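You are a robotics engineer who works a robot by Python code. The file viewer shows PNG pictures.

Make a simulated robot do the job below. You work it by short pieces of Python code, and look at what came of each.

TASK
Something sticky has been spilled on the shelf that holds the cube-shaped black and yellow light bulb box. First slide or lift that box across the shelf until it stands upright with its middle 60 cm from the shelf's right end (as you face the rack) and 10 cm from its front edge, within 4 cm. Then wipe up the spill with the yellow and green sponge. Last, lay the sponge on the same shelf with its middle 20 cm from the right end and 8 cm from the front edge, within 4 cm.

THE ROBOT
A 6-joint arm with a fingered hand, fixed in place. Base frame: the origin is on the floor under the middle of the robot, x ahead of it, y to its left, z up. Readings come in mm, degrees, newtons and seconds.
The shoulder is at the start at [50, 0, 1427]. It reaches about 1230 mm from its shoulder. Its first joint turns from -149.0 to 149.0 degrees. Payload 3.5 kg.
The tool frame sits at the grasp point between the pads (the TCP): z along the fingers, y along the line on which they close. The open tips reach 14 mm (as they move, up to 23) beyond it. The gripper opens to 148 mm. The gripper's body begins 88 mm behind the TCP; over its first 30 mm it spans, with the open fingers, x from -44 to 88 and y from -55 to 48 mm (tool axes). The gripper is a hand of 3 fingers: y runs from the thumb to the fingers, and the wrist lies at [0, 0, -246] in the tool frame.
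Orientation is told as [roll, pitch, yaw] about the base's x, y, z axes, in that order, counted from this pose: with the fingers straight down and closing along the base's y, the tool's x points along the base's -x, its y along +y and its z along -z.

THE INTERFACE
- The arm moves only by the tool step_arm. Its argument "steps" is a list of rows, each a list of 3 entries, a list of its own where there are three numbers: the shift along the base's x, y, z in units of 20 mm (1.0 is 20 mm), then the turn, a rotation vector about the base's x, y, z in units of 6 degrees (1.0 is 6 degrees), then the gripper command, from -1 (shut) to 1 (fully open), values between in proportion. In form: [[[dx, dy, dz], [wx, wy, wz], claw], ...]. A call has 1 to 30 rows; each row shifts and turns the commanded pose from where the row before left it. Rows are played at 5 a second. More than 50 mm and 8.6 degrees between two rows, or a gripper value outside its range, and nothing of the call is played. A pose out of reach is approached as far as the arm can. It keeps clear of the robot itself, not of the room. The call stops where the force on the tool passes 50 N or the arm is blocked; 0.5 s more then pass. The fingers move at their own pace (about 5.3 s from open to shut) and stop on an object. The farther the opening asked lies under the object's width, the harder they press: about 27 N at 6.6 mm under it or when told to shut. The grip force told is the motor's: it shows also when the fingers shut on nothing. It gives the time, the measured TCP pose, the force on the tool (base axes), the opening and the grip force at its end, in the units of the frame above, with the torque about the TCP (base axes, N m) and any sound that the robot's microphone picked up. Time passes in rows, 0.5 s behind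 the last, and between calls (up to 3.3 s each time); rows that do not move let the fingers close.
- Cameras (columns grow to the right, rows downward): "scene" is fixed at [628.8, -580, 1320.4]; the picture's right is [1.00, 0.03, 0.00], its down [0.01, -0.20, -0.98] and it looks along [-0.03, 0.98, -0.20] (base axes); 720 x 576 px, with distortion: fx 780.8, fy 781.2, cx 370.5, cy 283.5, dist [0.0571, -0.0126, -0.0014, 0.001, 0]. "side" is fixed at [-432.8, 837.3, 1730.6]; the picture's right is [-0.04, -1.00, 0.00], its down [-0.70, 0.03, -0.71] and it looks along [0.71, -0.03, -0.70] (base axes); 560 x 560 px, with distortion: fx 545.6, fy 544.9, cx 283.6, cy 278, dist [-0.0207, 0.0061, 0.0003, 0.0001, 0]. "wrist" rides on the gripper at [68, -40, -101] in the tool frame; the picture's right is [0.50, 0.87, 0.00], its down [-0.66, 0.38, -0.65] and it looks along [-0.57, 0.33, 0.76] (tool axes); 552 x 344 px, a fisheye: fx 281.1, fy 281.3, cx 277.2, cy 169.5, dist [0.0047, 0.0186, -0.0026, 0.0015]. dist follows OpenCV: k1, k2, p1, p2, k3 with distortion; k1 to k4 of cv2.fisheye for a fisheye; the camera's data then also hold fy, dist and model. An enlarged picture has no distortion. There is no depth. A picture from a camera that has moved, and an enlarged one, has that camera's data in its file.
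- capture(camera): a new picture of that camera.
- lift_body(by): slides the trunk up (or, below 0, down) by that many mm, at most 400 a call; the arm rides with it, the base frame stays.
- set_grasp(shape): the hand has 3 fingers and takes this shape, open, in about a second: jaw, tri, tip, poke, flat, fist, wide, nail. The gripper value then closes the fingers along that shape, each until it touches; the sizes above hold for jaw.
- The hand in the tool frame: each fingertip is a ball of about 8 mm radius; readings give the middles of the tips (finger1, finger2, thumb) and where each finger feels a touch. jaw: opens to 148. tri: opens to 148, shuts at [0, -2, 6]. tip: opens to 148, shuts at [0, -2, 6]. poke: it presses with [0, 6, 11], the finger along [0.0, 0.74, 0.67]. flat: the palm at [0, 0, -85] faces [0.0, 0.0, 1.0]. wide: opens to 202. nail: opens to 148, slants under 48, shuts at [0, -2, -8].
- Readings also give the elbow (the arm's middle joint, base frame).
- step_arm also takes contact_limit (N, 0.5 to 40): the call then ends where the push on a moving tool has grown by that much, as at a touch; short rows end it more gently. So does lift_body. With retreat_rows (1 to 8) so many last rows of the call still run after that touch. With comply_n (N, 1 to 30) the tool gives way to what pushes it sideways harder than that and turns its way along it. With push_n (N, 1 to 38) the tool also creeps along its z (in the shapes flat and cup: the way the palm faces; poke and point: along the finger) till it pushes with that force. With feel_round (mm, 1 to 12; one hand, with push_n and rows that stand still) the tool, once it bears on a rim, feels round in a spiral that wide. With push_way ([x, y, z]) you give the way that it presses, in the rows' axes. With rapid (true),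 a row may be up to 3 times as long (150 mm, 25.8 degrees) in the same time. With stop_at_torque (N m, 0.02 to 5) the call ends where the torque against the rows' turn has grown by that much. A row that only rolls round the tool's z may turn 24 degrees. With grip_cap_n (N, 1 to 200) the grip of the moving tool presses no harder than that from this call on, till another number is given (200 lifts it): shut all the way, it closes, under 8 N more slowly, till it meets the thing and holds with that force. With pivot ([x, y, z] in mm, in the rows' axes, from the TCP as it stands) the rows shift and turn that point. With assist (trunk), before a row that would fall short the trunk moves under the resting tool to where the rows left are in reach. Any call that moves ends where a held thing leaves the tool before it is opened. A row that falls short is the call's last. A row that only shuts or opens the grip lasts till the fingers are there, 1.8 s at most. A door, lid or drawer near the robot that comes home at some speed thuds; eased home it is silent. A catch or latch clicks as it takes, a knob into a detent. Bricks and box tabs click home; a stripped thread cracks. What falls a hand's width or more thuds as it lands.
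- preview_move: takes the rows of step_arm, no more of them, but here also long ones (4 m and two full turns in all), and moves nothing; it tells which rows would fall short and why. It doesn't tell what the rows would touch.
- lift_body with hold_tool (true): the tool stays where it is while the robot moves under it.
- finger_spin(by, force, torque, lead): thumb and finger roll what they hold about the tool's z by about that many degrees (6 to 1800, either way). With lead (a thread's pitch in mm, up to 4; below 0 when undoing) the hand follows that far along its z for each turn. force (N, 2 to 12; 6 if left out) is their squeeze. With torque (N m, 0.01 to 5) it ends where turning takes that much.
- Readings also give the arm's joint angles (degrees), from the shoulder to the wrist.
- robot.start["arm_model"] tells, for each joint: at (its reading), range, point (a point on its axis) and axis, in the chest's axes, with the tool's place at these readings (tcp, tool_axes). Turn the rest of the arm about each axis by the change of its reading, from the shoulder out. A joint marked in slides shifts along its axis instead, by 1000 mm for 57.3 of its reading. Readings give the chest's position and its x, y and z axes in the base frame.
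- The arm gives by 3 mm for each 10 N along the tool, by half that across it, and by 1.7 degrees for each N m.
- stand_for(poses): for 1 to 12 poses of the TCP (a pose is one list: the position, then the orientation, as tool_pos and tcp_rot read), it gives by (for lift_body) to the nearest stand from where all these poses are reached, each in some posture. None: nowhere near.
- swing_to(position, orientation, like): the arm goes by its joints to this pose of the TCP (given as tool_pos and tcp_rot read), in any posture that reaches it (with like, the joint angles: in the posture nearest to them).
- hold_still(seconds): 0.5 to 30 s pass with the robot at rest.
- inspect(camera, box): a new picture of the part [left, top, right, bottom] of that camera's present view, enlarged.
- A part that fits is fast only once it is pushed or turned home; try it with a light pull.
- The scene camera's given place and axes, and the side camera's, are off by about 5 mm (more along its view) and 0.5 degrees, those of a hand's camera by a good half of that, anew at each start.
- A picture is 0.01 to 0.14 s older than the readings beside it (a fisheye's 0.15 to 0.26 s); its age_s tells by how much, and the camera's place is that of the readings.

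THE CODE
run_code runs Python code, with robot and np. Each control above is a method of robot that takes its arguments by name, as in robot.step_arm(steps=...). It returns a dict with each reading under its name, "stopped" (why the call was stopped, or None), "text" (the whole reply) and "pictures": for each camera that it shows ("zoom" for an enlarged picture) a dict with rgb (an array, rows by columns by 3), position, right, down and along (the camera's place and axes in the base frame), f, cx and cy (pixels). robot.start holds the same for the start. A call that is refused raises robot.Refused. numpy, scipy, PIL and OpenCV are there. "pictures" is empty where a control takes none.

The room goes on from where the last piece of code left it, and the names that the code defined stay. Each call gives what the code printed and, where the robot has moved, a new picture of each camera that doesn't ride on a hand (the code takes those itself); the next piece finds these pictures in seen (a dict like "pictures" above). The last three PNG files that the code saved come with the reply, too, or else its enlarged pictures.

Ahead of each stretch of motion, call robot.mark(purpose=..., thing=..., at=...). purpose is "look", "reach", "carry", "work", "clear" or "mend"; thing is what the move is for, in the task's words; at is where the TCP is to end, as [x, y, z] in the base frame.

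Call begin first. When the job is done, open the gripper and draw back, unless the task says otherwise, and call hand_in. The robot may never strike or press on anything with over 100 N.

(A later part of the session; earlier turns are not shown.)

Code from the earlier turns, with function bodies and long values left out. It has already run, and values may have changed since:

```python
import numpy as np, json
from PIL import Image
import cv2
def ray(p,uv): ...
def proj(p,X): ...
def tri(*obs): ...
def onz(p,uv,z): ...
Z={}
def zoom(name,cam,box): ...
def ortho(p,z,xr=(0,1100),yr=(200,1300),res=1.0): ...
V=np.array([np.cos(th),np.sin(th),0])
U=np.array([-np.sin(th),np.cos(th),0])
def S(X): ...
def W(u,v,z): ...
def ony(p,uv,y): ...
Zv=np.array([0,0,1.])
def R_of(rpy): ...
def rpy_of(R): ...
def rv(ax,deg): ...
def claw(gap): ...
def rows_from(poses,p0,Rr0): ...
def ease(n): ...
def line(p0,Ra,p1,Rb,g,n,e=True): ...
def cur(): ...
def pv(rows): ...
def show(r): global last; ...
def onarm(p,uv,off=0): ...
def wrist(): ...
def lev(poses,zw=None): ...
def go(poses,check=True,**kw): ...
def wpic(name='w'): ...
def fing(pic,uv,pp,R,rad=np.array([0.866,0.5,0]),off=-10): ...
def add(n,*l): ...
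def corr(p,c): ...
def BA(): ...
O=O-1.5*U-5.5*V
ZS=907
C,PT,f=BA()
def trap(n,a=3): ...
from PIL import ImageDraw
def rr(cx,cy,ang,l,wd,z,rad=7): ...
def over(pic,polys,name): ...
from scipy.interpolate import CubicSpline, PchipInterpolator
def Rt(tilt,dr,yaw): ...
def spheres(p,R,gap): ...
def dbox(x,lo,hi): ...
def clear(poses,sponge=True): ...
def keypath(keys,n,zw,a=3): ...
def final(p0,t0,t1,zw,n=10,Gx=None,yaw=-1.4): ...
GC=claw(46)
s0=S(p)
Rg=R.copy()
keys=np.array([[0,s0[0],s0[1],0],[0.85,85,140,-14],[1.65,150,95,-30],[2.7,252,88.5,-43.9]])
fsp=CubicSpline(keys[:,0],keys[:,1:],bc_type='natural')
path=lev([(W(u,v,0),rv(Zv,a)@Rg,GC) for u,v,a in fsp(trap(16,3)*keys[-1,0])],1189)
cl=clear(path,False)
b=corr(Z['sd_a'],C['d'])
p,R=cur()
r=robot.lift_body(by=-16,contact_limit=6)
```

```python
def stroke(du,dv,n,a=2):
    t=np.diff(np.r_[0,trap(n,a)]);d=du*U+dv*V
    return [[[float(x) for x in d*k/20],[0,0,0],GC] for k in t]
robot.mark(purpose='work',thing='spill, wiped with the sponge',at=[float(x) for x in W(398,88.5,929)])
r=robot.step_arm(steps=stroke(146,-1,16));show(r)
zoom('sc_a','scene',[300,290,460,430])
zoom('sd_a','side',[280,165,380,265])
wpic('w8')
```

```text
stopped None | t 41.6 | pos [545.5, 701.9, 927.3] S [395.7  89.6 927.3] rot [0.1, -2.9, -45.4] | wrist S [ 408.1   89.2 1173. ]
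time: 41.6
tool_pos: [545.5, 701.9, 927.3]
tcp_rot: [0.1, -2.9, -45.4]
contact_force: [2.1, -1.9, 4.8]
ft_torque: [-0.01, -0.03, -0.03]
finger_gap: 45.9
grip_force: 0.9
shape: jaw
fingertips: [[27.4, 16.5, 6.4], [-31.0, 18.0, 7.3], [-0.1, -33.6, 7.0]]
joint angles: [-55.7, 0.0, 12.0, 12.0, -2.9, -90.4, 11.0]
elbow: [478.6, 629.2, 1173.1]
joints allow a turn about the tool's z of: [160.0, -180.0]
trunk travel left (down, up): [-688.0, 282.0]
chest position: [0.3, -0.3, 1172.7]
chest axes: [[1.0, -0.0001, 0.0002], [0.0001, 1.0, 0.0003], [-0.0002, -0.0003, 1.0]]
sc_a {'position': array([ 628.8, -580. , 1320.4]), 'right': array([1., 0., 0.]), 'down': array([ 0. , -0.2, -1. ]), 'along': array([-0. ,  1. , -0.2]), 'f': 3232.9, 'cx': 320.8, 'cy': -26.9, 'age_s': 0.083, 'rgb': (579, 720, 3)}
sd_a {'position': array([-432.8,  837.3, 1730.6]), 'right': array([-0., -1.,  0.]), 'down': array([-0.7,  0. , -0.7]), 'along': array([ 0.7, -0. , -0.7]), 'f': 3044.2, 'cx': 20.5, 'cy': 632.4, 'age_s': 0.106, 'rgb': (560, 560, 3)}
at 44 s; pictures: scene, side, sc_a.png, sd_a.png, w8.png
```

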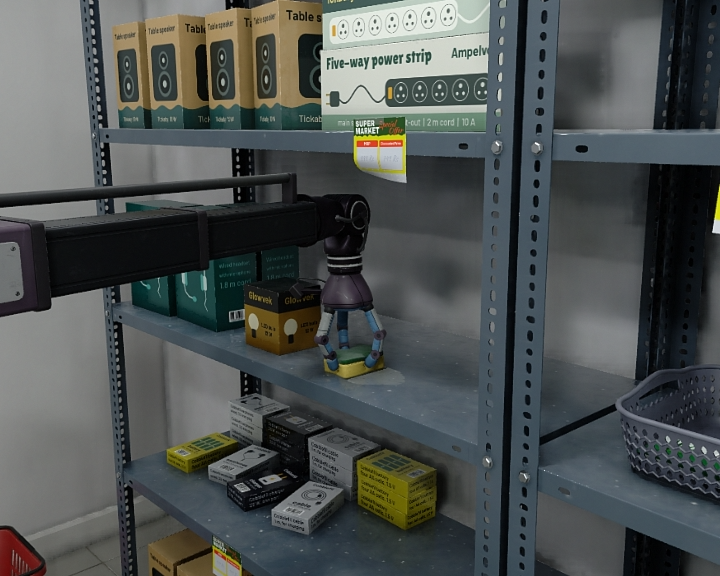

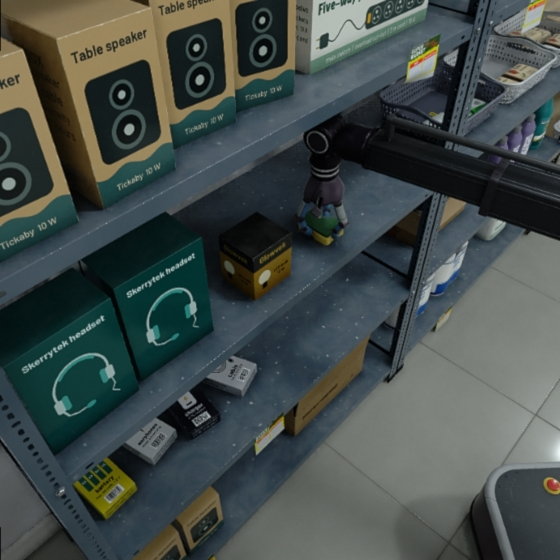

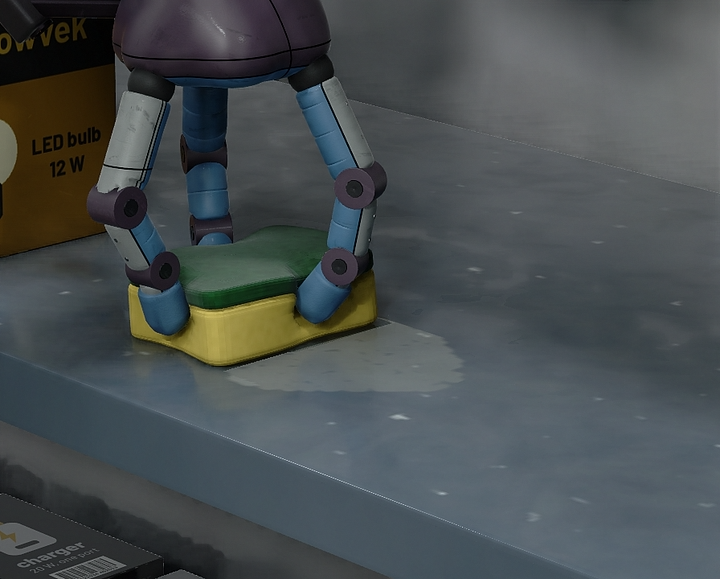

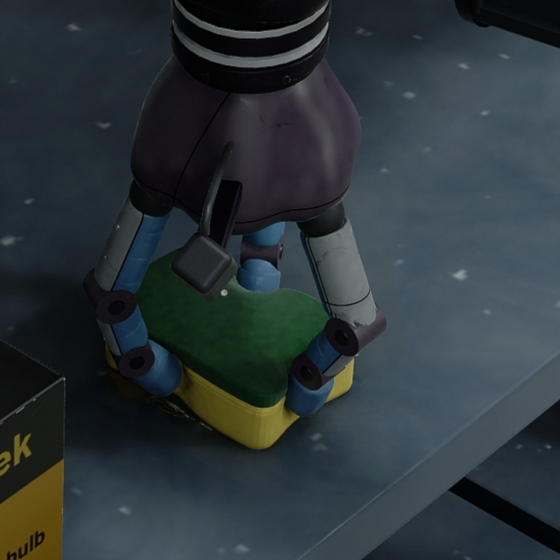

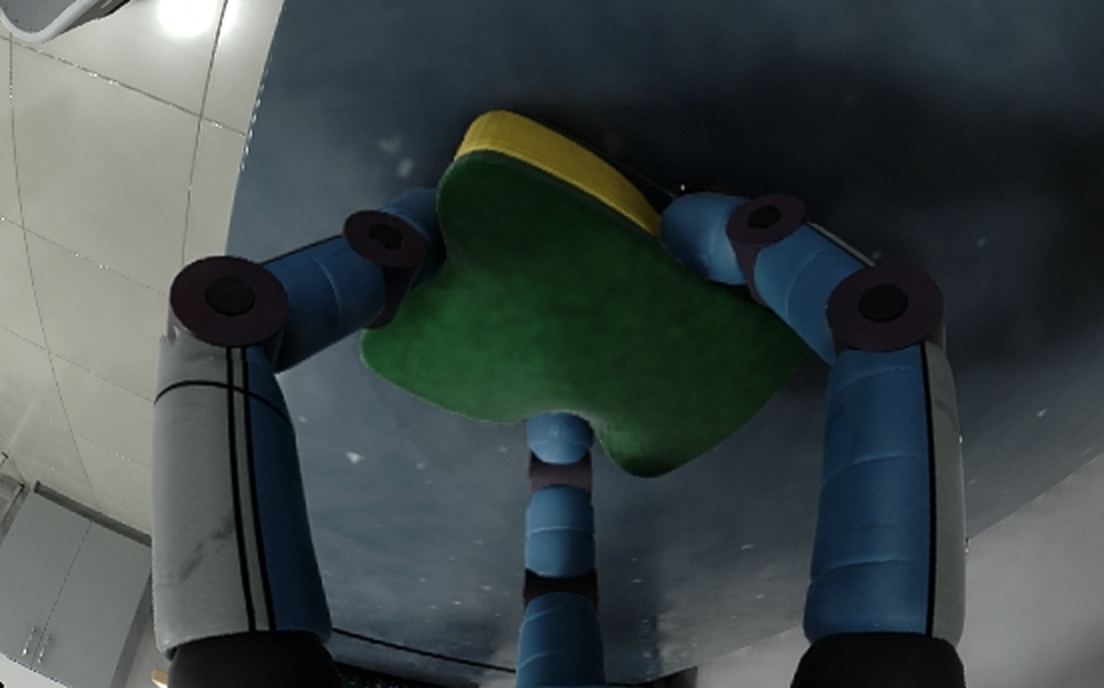

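```python
def enh(name,g=0.55):
    a=Z[name]['rgb'].astype(float)/255;a=np.clip(a/np.percentile(a,99),0,1)**g
    Image.fromarray((a*255).astype(np.uint8)).resize((a.shape[1]*3//2,a.shape[0]*3//2),Image.LANCZOS).save(name+'.png')
def orthoS(p,ur=(180,520),vr=(0,220),res=0.35,z=907):
    us=np.arange(ur[1],ur[0],-res);vs=np.arange(vr[1],vr[0],-res)
    A,Bv=np.meshgrid(us,vs);P=O+A.reshape(-1,1)*U+Bv.reshape(-1,1)*V+[0,0,z]
    uv=proj(p,P).astype(np.float32).reshape(A.shape+(2,))
    im=cv2.remap(p['rgb'],uv[...,0],uv[...,1],cv2.INTER_CUBIC).astype(float)
    m=im.sum(2)>0;lo,hi=np.percentile(im[m],[1,98]);im=np.clip((im-lo)/(hi-lo),0,1)**0.8*255
    im=Image.fromarray(im.astype(np.uint8));d=ImageDraw.Draw(im)
    for u in range(int(ur[0]/20+1)*20,ur[1],20): x=(ur[1]-u)/res;d.line([(x,0),(x,6)],fill='red');d.text((x-8,8),str(u),fill='red')
    for v in range(int(vr[0]/20+1)*20,vr[1],20): y=(vr[1]-v)/res;d.line([(0,y),(6,y)],fill='red');d.text((8,y-5),str(v),fill='red')
    return im
zoom('sd_b','side',[290,210,345,265]);enh('sd_b')
zoom('w_b','wrist',[230,0,470,180]);enh('w_b')
orthoS(corr(Z['sc_a'],C['c'])).save('o1.png')
```

```text
sd_b {'position': array([-432.8,  837.3, 1730.6]), 'right': array([-0., -1.,  0.]), 'down': array([-0.7,  0. , -0.7]), 'along': array([ 0.7, -0. , -0.7]), 'f': 5545.2, 'cx': -64.9, 'cy': 692.0, 'age_s': 0.096, 'rgb': (560, 560, 3)}
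w_b {'position': array([ 464.1,  726.6, 1027.4]), 'right': array([ 0.3,  1. , -0. ]), 'down': array([ 0.7, -0.2,  0.7]), 'along': array([ 0.7, -0.2, -0.7]), 'f': 485.0, 'cx': 93.2, 'cy': 466.5, 'age_s': 0.206, 'rgb': (552, 552, 3)}
at 45 s; pictures: sd_b.png, w_b.png, o1.png
```

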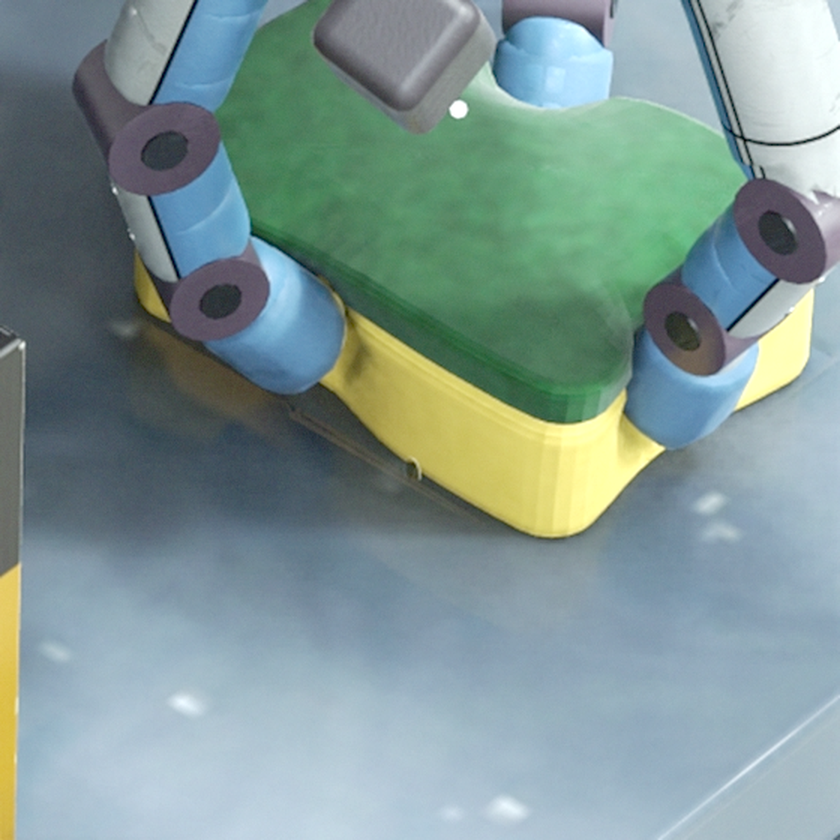

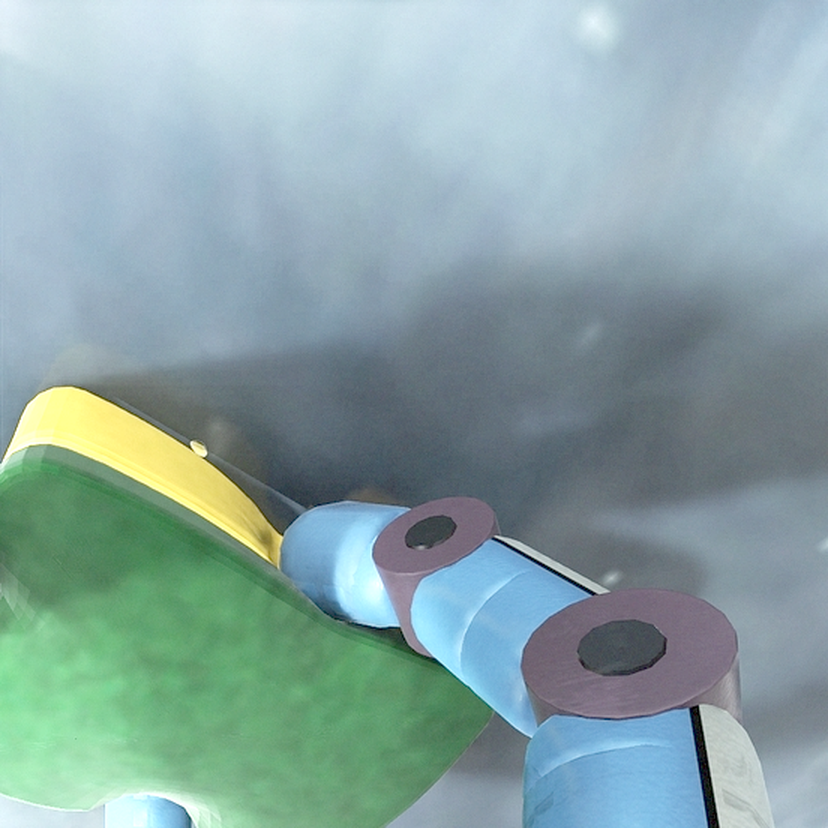

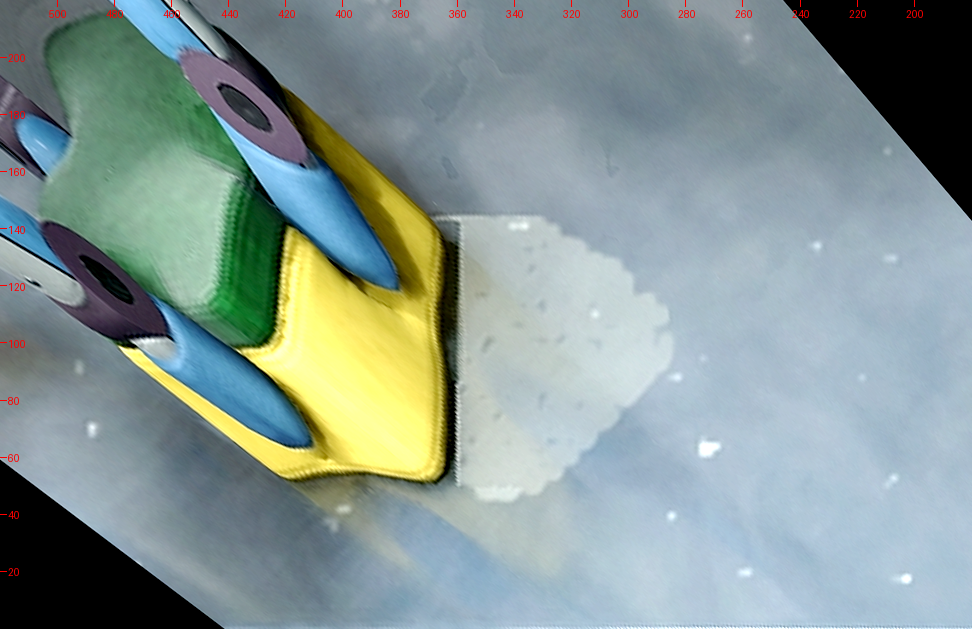

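```python
robot.mark(purpose='work',thing='spill, wiped with the sponge',at=[float(x) for x in W(244,88.5,928)])
r=robot.step_arm(steps=stroke(16,0,4,1)+stroke(-170,0,24));show(r)
zoom('sc_a','scene',[300,300,460,430])
zoom('sd_a','side',[280,165,380,265]);enh('sd_a')
orthoS(corr(Z['sc_a'],C['c'])).save('o1.png')
wpic('w8')
```

```text
stopped None | t 50.8 | pos [648.3, 594.4, 928.0] S [246.9  87.  928. ] rot [0.2, -2.5, -45.3] | wrist S [ 257.7   86.2 1173.8]
time: 50.8
tool_pos: [648.3, 594.4, 928.0]
tcp_rot: [0.2, -2.5, -45.3]
contact_force: [-0.8, 2.1, 4.4]
ft_torque: [0.03, 0.0, 0.0]
finger_gap: 46.1
grip_force: 0.6
shape: jaw
fingertips: [[29.8, 16.5, 6.6], [-29.7, 18.6, 7.3], [-0.1, -33.6, 7.0]]
joint angles: [-45.6, 0.0, 11.5, 11.5, -2.6, -89.9, 0.8]
elbow: [570.5, 531.8, 1171.5]
joints allow a turn about the tool's z of: [170.0, -170.0]
trunk travel left (down, up): [-688.0, 282.0]
chest position: [0.0, -0.0, 1172.7]
chest axes: [[1.0, 0.0, 0.0004], [0.0, 1.0, 0.0], [-0.0004, 0.0, 1.0]]
sc_a {'position': array([ 628.8, -580. , 1320.4]), 'right': array([1., 0., 0.]), 'down': array([ 0. , -0.2, -1. ]), 'along': array([-0. ,  1. , -0.2]), 'f': 3482.6, 'cx': 317.8, 'cy': -73.7, 'age_s': 0.101, 'rgb': (579, 720, 3)}
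sd_a {'position': array([-432.8,  837.3, 1730.6]), 'right': array([-0., -1.,  0.]), 'down': array([-0.7,  0. , -0.7]), 'along': array([ 0.7, -0. , -0.7]), 'f': 3044.2, 'cx': 20.5, 'cy': 632.4, 'age_s': 0.086, 'rgb': (560, 560, 3)}
at 51 s; pictures: scene, side, sd_a.png, o1.png, w8.png
```

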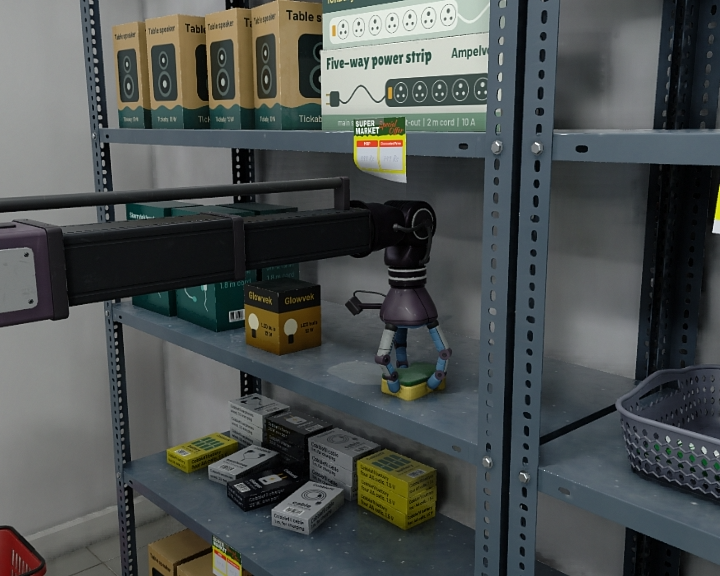

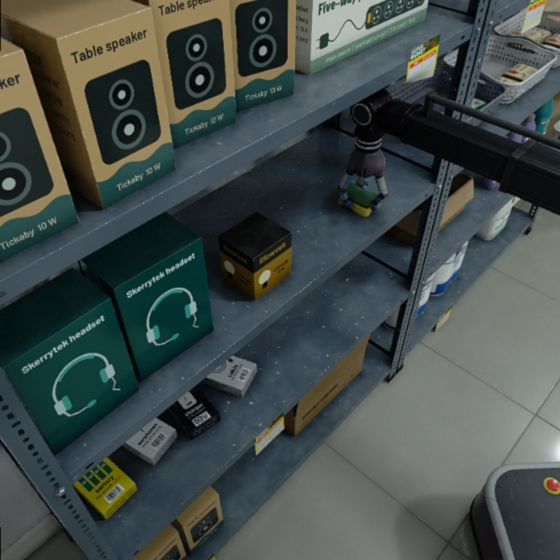

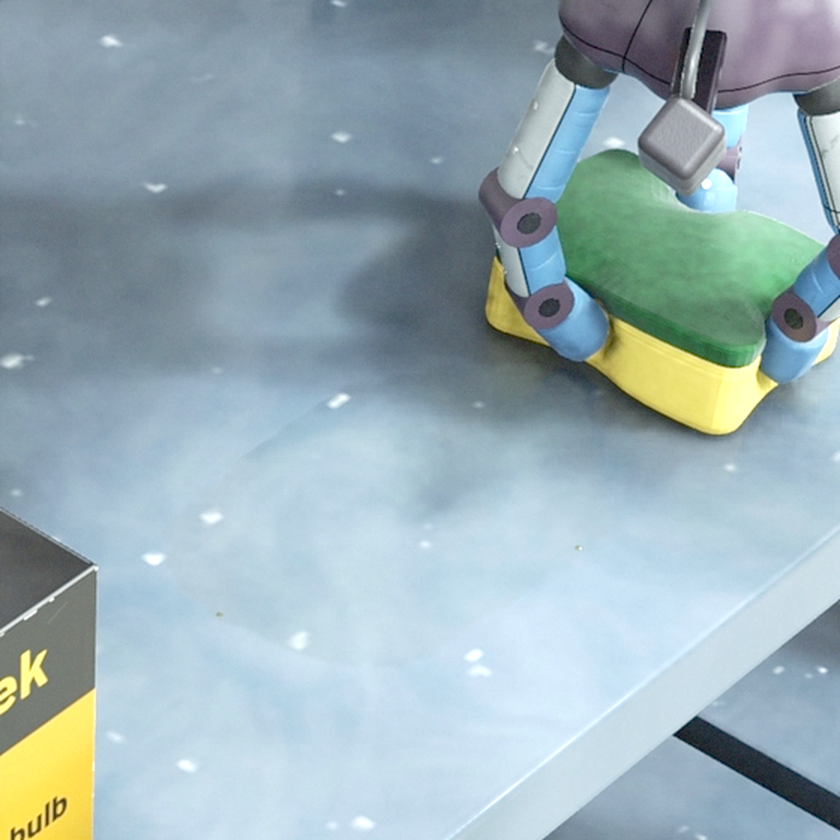

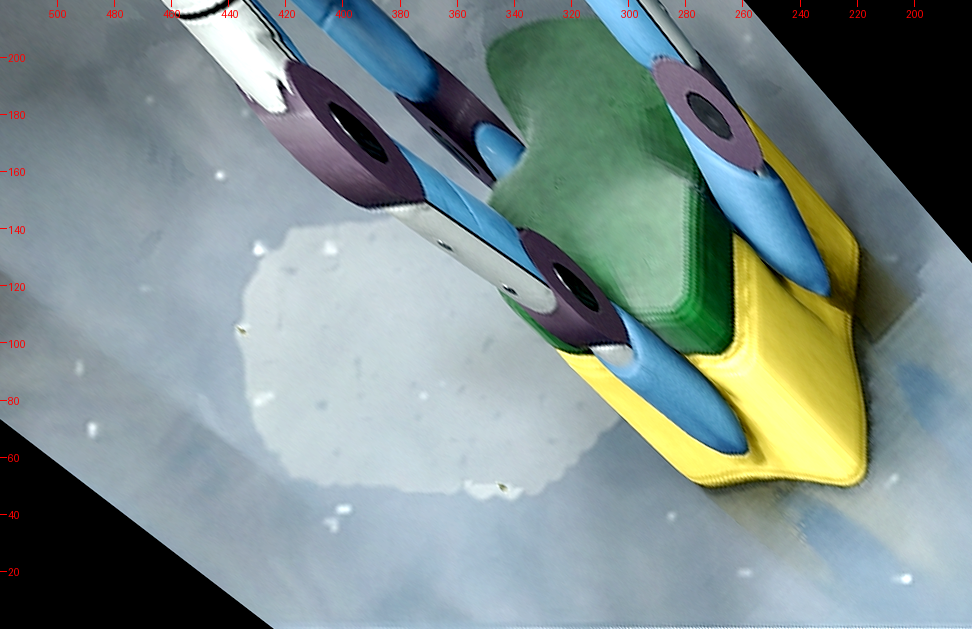

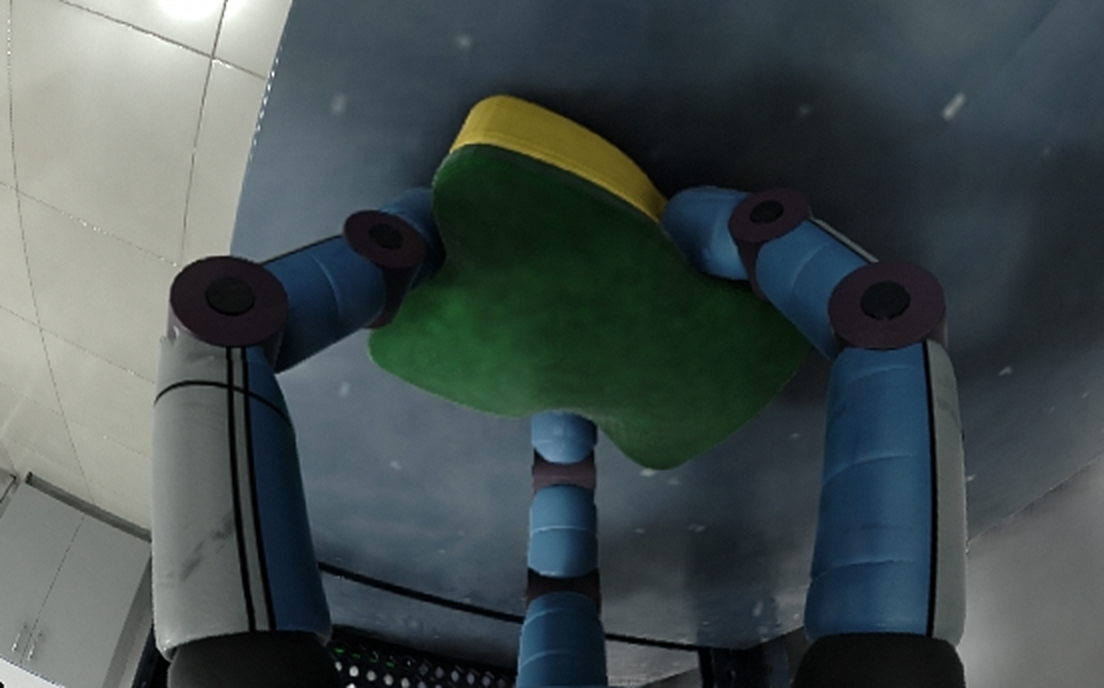

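```python
def wipe(pts,speed=45,a=2):
    p,R=cur();s0=S(p);P=np.array([s0[:2]]+pts,float)
    for _ in range(3):
        Q=[P[0]]
        for x,y in zip(P[:-1],P[1:]):
            l=np.linalg.norm(y-x);k=min(0.25,8/max(l,1e-6));Q+=[x+(y-x)*k,y-(y-x)*k]
        P=np.array(Q+[P[-1]])
    d=np.r_[0,np.cumsum(np.linalg.norm(np.diff(P,axis=0),axis=1))];n=min(30,int(d[-1]/speed*5)+a)
    ts=trap(n,a)*d[-1];uv=np.stack([np.interp(ts,d,P[:,0]),np.interp(ts,d,P[:,1])],1)
    path=[(W(u,v,p[2]),R,GC) for u,v in uv];cl=clear(path,False);print(cl)
    assert min(cl[k][0] for k in ['tag','upper','post','box'])>6
    robot.mark(purpose='work',thing='spill, wiped with the sponge',at=[float(x) for x in path[-1][0]])
    r=robot.step_arm(steps=rows_from(path,p,R));show(r);return r
wipe([[275,70],[428,70],[428,106]])
zoom('sc_a','scene',[300,300,460,430]);orthoS(corr(Z['sc_a'],C['c'])).save('o0.png')
wipe([[310,106],[250,92]])
r=robot.inspect(camera='scene',box=[300,300,460,430]);Z['sc_a']=r['pictures']['zoom']
zoom('sd_a','side',[280,165,380,265]);enh('sd_a')
orthoS(corr(Z['sc_a'],C['c'])).save('o1.png')
```

```text
{'shelf': (5.4, 'f0', 24), 'upper': (34.1, 'rod', 24), 'tag': (26.5, 'ring', 0), 'post': (160.7, 'f1', 0), 'box': (18.4, 'cam', 22), 'spill': (2.4, 'f0', 9), 'basket': (266.4, 'f1', 0)}
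stopped None | t 56.1 | pos [535.8, 733.8, 927.0] S [425.2 105.1 927. ] rot [0.0, -2.8, -45.4] | wrist S [ 437.2  105.1 1172.7]
time: 56.1
tool_pos: [535.8, 733.8, 927.0]
tcp_rot: [0.0, -2.8, -45.4]
contact_force: [-1.0, -1.3, 5.9]
ft_torque: [0.01, 0.03, -0.03]
finger_gap: 46.1
grip_force: 0.6
shape: jaw
fingertips: [[28.0, 15.0, 6.2], [-30.0, 16.7, 7.0], [-0.1, -33.6, 7.0]]
joint angles: [-57.3, 0.0, 12.7, 12.7, -2.7, -90.6, 12.7]
elbow: [472.0, 659.1, 1173.8]
joints allow a turn about the tool's z of: [160.0, -180.0]
trunk travel left (down, up): [-688.0, 282.0]
chest position: [0.0, -0.3, 1172.7]
chest axes: [[1.0, 0.0002, 0.0004], [-0.0002, 1.0, 0.0003], [-0.0004, -0.0003, 1.0]]
sc_a {'position': array([ 628.8, -580. , 1320.4]), 'right': array([1., 0., 0.]), 'down': array([ 0. , -0.2, -1. ]), 'along': array([-0. ,  1. , -0.2]), 'f': 3482.6, 'cx': 317.8, 'cy': -73.7, 'age_s': 0.08, 'rgb': (579, 720, 3)}
{'shelf': (4.2, 'f0', 20), 'upper': (35.2, 'rod', 0), 'tag': (14.7, 'rod', 15), 'post': (164.2, 'f1', 20), 'box': (23.3, 'cam', 0), 'spill': (1.2, 'f0', 17), 'basket': (267.1, 'f1', 20)}
stopped None | t 61.1 | pos [647.6, 602.8, 927.2] S [253.4  92.4 927.2] rot [0.2, -2.7, -45.1] | wrist S [ 265.    91.5 1172.9]
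time: 61.1
tool_pos: [647.6, 602.8, 927.2]
tcp_rot: [0.2, -2.7, -45.1]
contact_force: [0.0, 2.6, 5.0]
ft_torque: [0.03, 0.02, -0.01]
finger_gap: 46.2
grip_force: 0.5
shape: jaw
fingertips: [[29.6, 16.0, 6.8], [-29.4, 17.1, 7.2], [-0.1, -33.6, 7.0]]
joint angles: [-45.9, 0.0, 11.7, 11.7, -2.6, -89.8, 1.1]
elbow: [571.9, 541.1, 1175.2]
joints allow a turn about the tool's z of: [170.0, -170.0]
trunk travel left (down, up): [-688.0, 282.0]
chest position: [0.1, -0.0, 1172.7]
chest axes: [[1.0, 0.0, 0.0004], [0.0, 1.0, 0.0], [-0.0004, 0.0, 1.0]]
sd_a {'position': array([-432.8,  837.3, 1730.6]), 'right': array([-0., -1.,  0.]), 'down': array([-0.7,  0. , -0.7]), 'along': array([ 0.7, -0. , -0.7]), 'f': 3044.2, 'cx': 20.5, 'cy': 632.4, 'age_s': 0.103, 'rgb': (560, 560, 3)}
at 61 s; pictures: scene, side, o0.png, sd_a.png, o1.png
```

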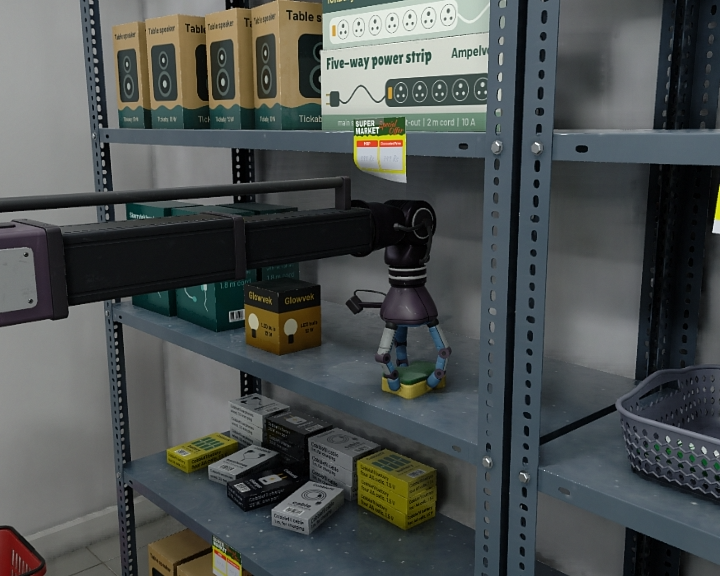

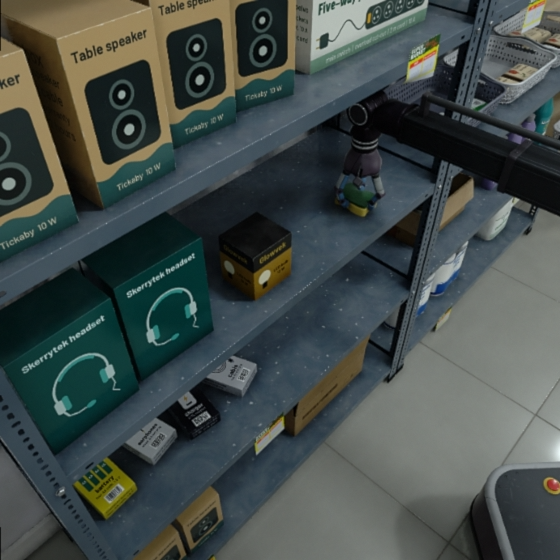

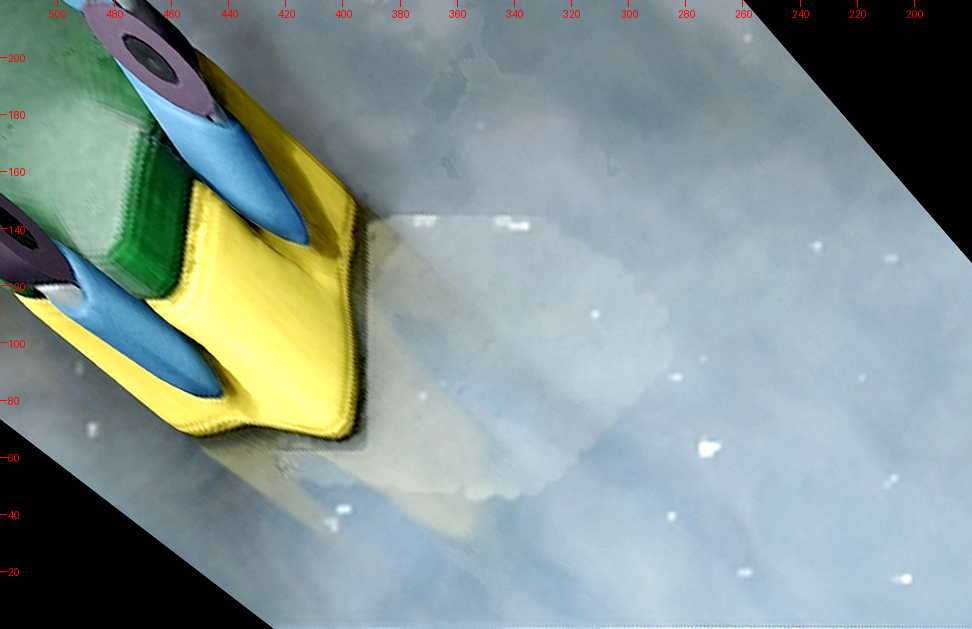

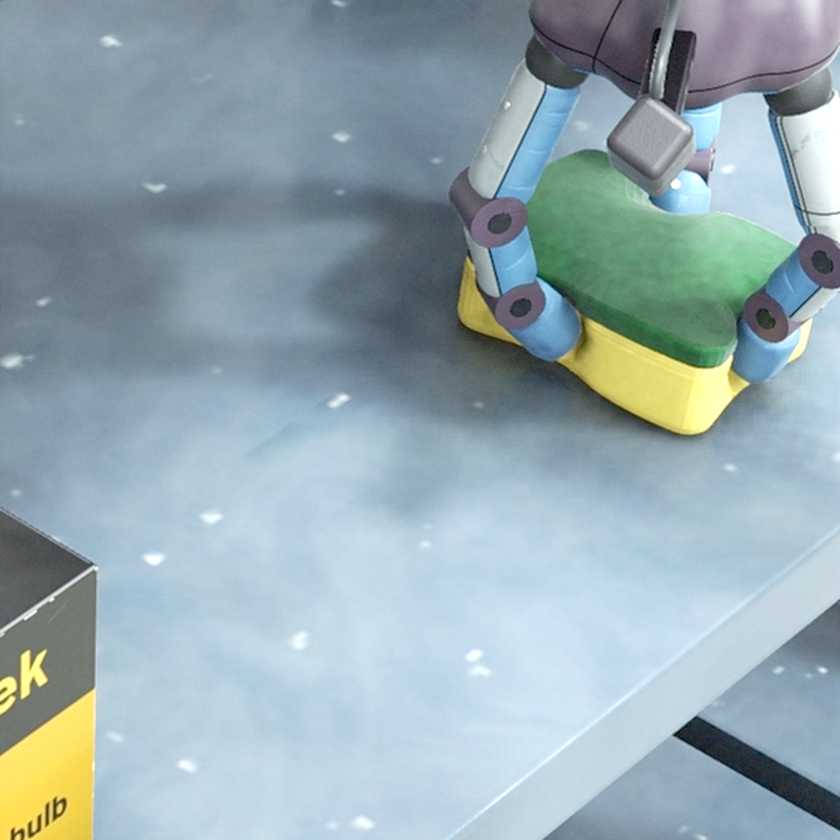

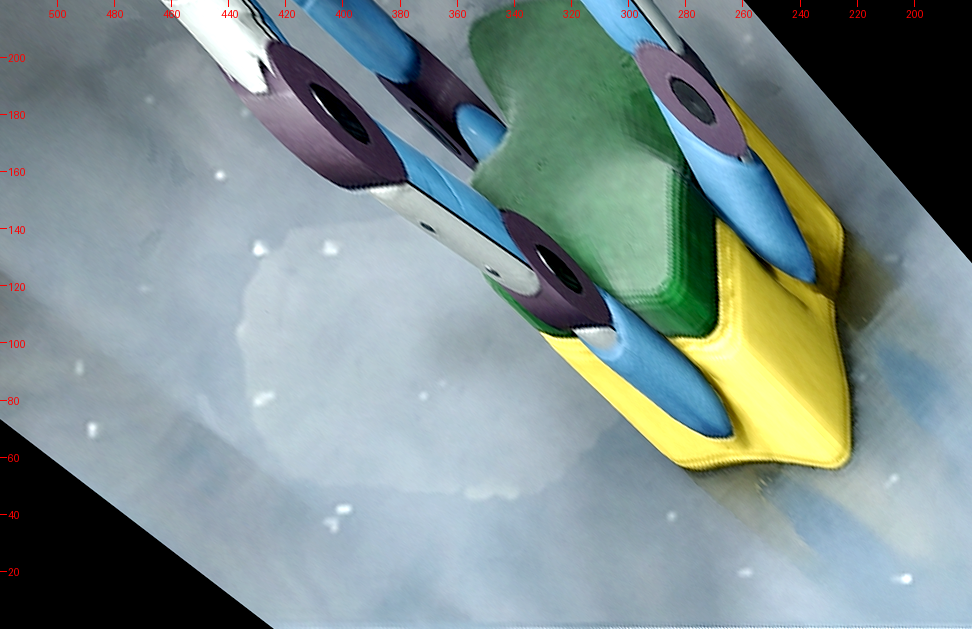

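```python
wipe([[275,72],[424,72],[424,104]],speed=50)
zoom('sc_a','scene',[300,300,460,430]);orthoS(corr(Z['sc_a'],C['c'])).save('o0.png')
wipe([[310,104],[244,90]],speed=50)
r=robot.inspect(camera='scene',box=[300,300,460,430]);Z['sc_a']=r['pictures']['zoom']
zoom('sd_a','side',[280,165,380,265]);enh('sd_a')
orthoS(corr(Z['sc_a'],C['c'])).save('o1.png')
```

```text
{'shelf': (4.5, 'f0', 21), 'upper': (35.7, 'rod', 21), 'tag': (25.8, 'rod', 0), 'post': (168.8, 'f1', 0), 'box': (21.9, 'cam', 21), 'spill': (1.5, 'f0', 8), 'basket': (273.0, 'f1', 0)}
stopped None | t 66.0 | pos [538.4, 729.4, 927.7] S [420.2 103.9 927.7] rot [-0.1, -2.8, -45.3] | wrist S [ 432.2  104.3 1173.4]
time: 66.0
tool_pos: [538.4, 729.4, 927.7]
tcp_rot: [-0.1, -2.8, -45.3]
contact_force: [-0.7, -1.0, 5.2]
ft_torque: [-0.02, 0.02, -0.02]
finger_gap: 46.1
grip_force: 1.8
shape: jaw
fingertips: [[27.2, 15.1, 5.8], [-27.4, 14.7, 6.4], [0.5, -32.4, 5.9]]
joint angles: [-57.0, 0.0, 12.6, 12.6, -2.7, -90.6, 12.3]
elbow: [473.8, 656.6, 1172.0]
joints allow a turn about the tool's z of: [160.0, -180.0]
trunk travel left (down, up): [-688.0, 282.0]
chest position: [0.1, -0.3, 1172.7]
chest axes: [[1.0, 0.0002, 0.0004], [-0.0002, 1.0, 0.0003], [-0.0004, -0.0003, 1.0]]
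sc_a {'position': array([ 628.8, -580. , 1320.4]), 'right': array([1., 0., 0.]), 'down': array([ 0. , -0.2, -1. ]), 'along': array([-0. ,  1. , -0.2]), 'f': 3482.6, 'cx': 317.8, 'cy': -73.7, 'age_s': 0.093, 'rgb': (579, 720, 3)}
{'shelf': (4.9, 'f0', 18), 'upper': (34.9, 'rod', 0), 'tag': (15.9, 'rod', 13), 'post': (158.1, 'f1', 18), 'box': (28.8, 'cam', 0), 'spill': (1.9, 'f0', 15), 'basket': (261.1, 'f1', 18)}
stopped None | t 70.2 | pos [652.3, 597.3, 927.9] S [246.2  91.9 927.9] rot [0.3, -2.5, -45.3] | wrist S [ 256.9   90.6 1173.7]
time: 70.2
tool_pos: [652.3, 597.3, 927.9]
tcp_rot: [0.3, -2.5, -45.3]
contact_force: [-1.9, 1.2, 5.4]
ft_torque: [0.04, -0.02, 0.03]
finger_gap: 46.1
grip_force: 0.8
shape: jaw
fingertips: [[30.7, 17.4, 7.2], [-28.9, 18.5, 7.0], [-0.5, -33.7, 7.6]]
joint angles: [-45.5, 0.0, 11.7, 11.7, -2.6, -89.8, 0.7]
elbow: [574.8, 534.7, 1174.0]
joints allow a turn about the tool's z of: [170.0, -170.0]
trunk travel left (down, up): [-688.0, 282.0]
chest position: [0.0, -0.0, 1172.7]
chest axes: [[1.0, 0.0, 0.0004], [0.0, 1.0, 0.0], [-0.0004, 0.0, 1.0]]
sd_a {'position': array([-432.8,  837.3, 1730.6]), 'right': array([-0., -1.,  0.]), 'down': array([-0.7,  0. , -0.7]), 'along': array([ 0.7, -0. , -0.7]), 'f': 3044.2, 'cx': 20.5, 'cy': 632.4, 'age_s': 0.085, 'rgb': (560, 560, 3)}
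at 70 s; pictures: scene, side, o0.png, sd_a.png, o1.png
```

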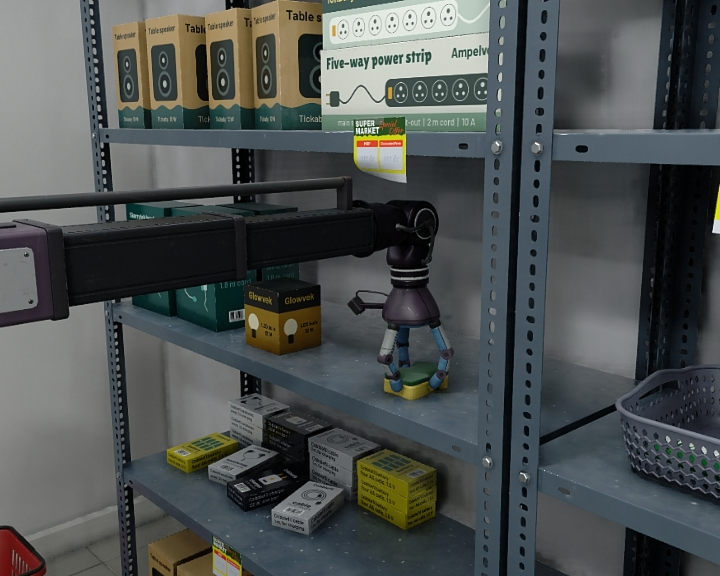

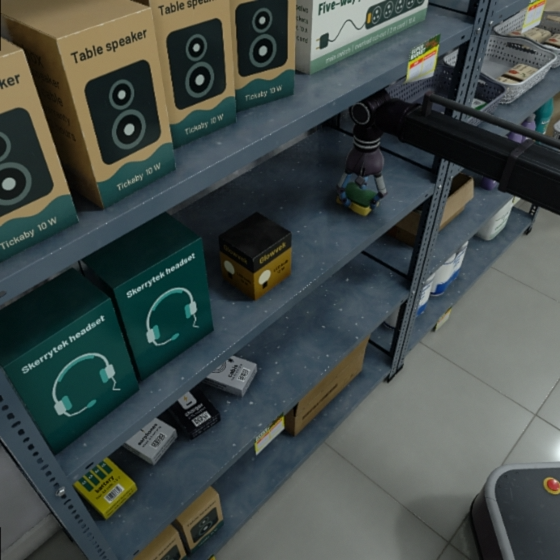

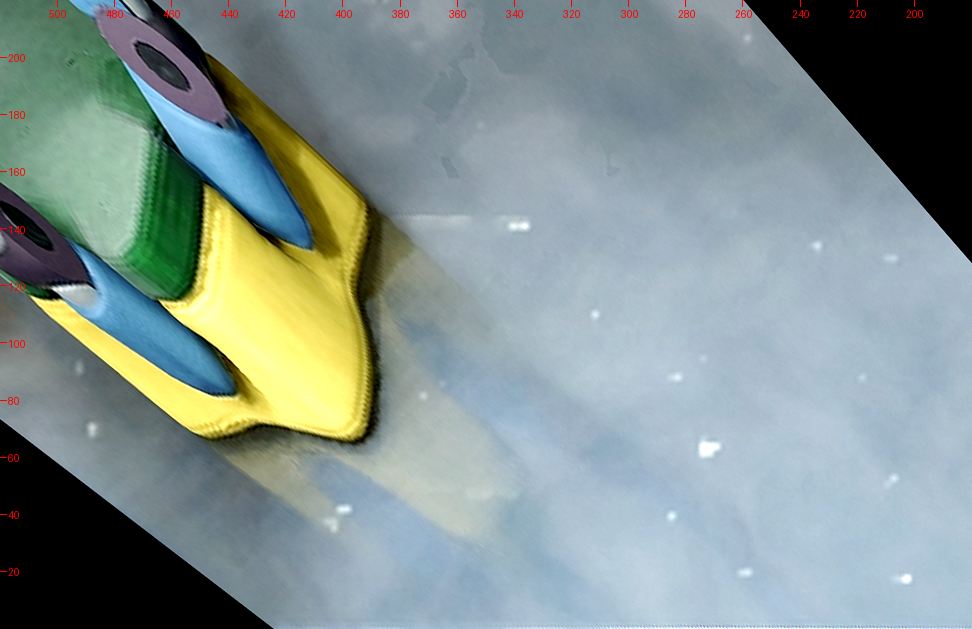

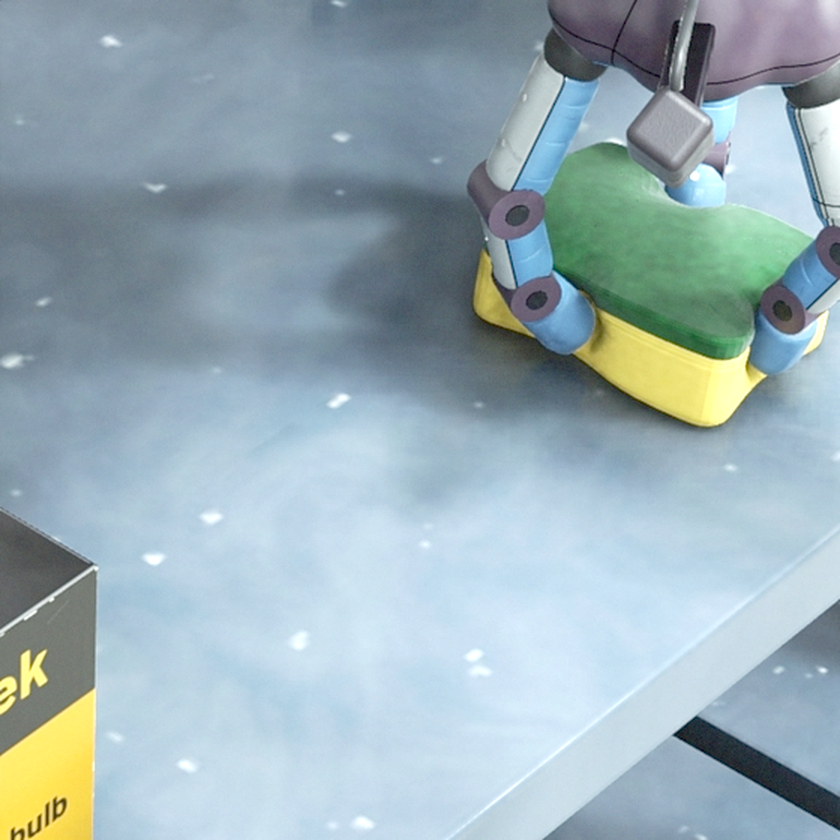

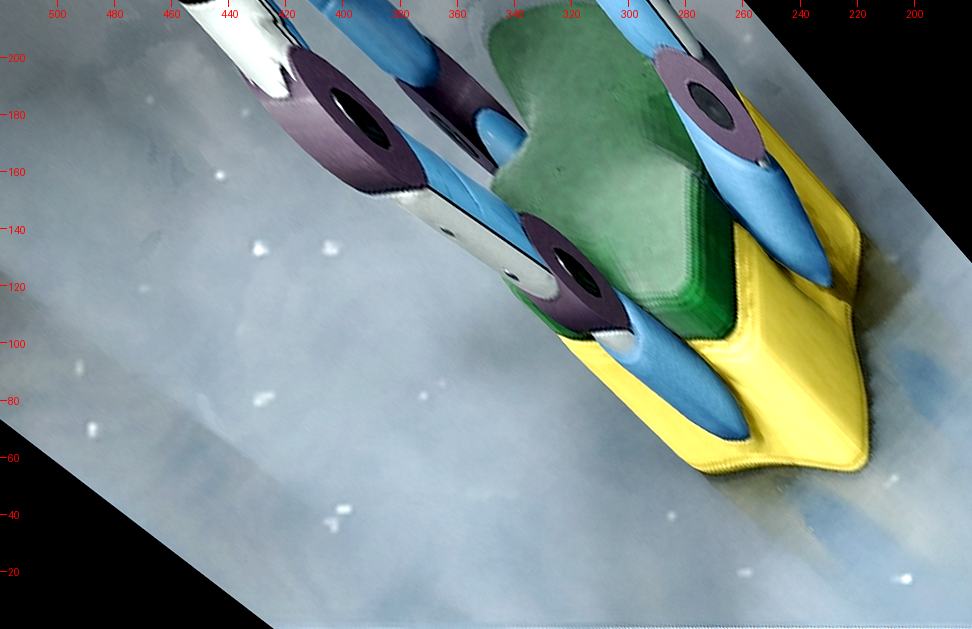

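```python
tgt=W(200,72,931)
robot.mark(purpose='carry',thing='yellow and green sponge',at=[float(x) for x in tgt])
r=robot.lift_body(by=12);last=r
p,R=cur();s0=S(p);print(s0,r['contact_force'])
r=robot.step_arm(steps=stroke(200-s0[0],72-s0[1],6));last=r;print(S(r['tool_pos']),r['stopped'])
r=robot.lift_body(by=-9,contact_limit=4);show(r)
zoom('sc_a','scene',[300,300,490,440])
zoom('sd_a','side',[290,150,400,260]);enh('sd_a')
orthoS(corr(Z['sc_a'],C['c']),ur=(140,480)).save('o1.png')
wpic('w9')
```

```text
[244.1  91.1 939. ] [0.9, 0.2, 0.5]
[200.3  74.  939.9] None
stopped None | t 73.8 | pos [669.5, 551.7, 931.3] S [201.7  72.1 931.3] rot [0.2, -2.7, -45.3] | wrist S [ 213.3   71.2 1177. ]
time: 73.8
tool_pos: [669.5, 551.7, 931.3]
tcp_rot: [0.2, -2.7, -45.3]
contact_force: [1.2, 0.1, 3.2]
ft_torque: [0.0, 0.0, 0.01]
finger_gap: 45.8
grip_force: 0.5
shape: jaw
fingertips: [[30.0, 16.6, 7.0], [-30.4, 16.6, 6.3], [-0.5, -33.7, 7.6]]
joint angles: [-42.4, 0.0, 11.1, 11.1, -2.7, -89.7, -2.3]
elbow: [590.1, 493.5, 1177.8]
trunk travel left (down, up): [-691.0, 279.0]
chest position: [-0.4, -0.9, 1177.1]
chest axes: [[1.0, 0.0, 0.0002], [0.0, 1.0, 0.0], [-0.0002, 0.0, 1.0]]
sc_a {'position': array([ 628.8, -580. , 1320.4]), 'right': array([1., 0., 0.]), 'down': array([ 0. , -0.2, -1. ]), 'along': array([-0. ,  1. , -0.2]), 'f': 2961.7, 'cx': 267.4, 'cy': -38.3, 'age_s': 0.083, 'rgb': (579, 720, 3)}
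sd_a {'position': array([-432.8,  837.3, 1730.6]), 'right': array([-0., -1.,  0.]), 'down': array([-0.7,  0. , -0.7]), 'along': array([ 0.7, -0. , -0.7]), 'f': 2766.4, 'cx': -32.0, 'cy': 651.4, 'age_s': 0.101, 'rgb': (560, 560, 3)}
at 74 s; pictures: scene, side, sd_a.png, o1.png, w9.png
```

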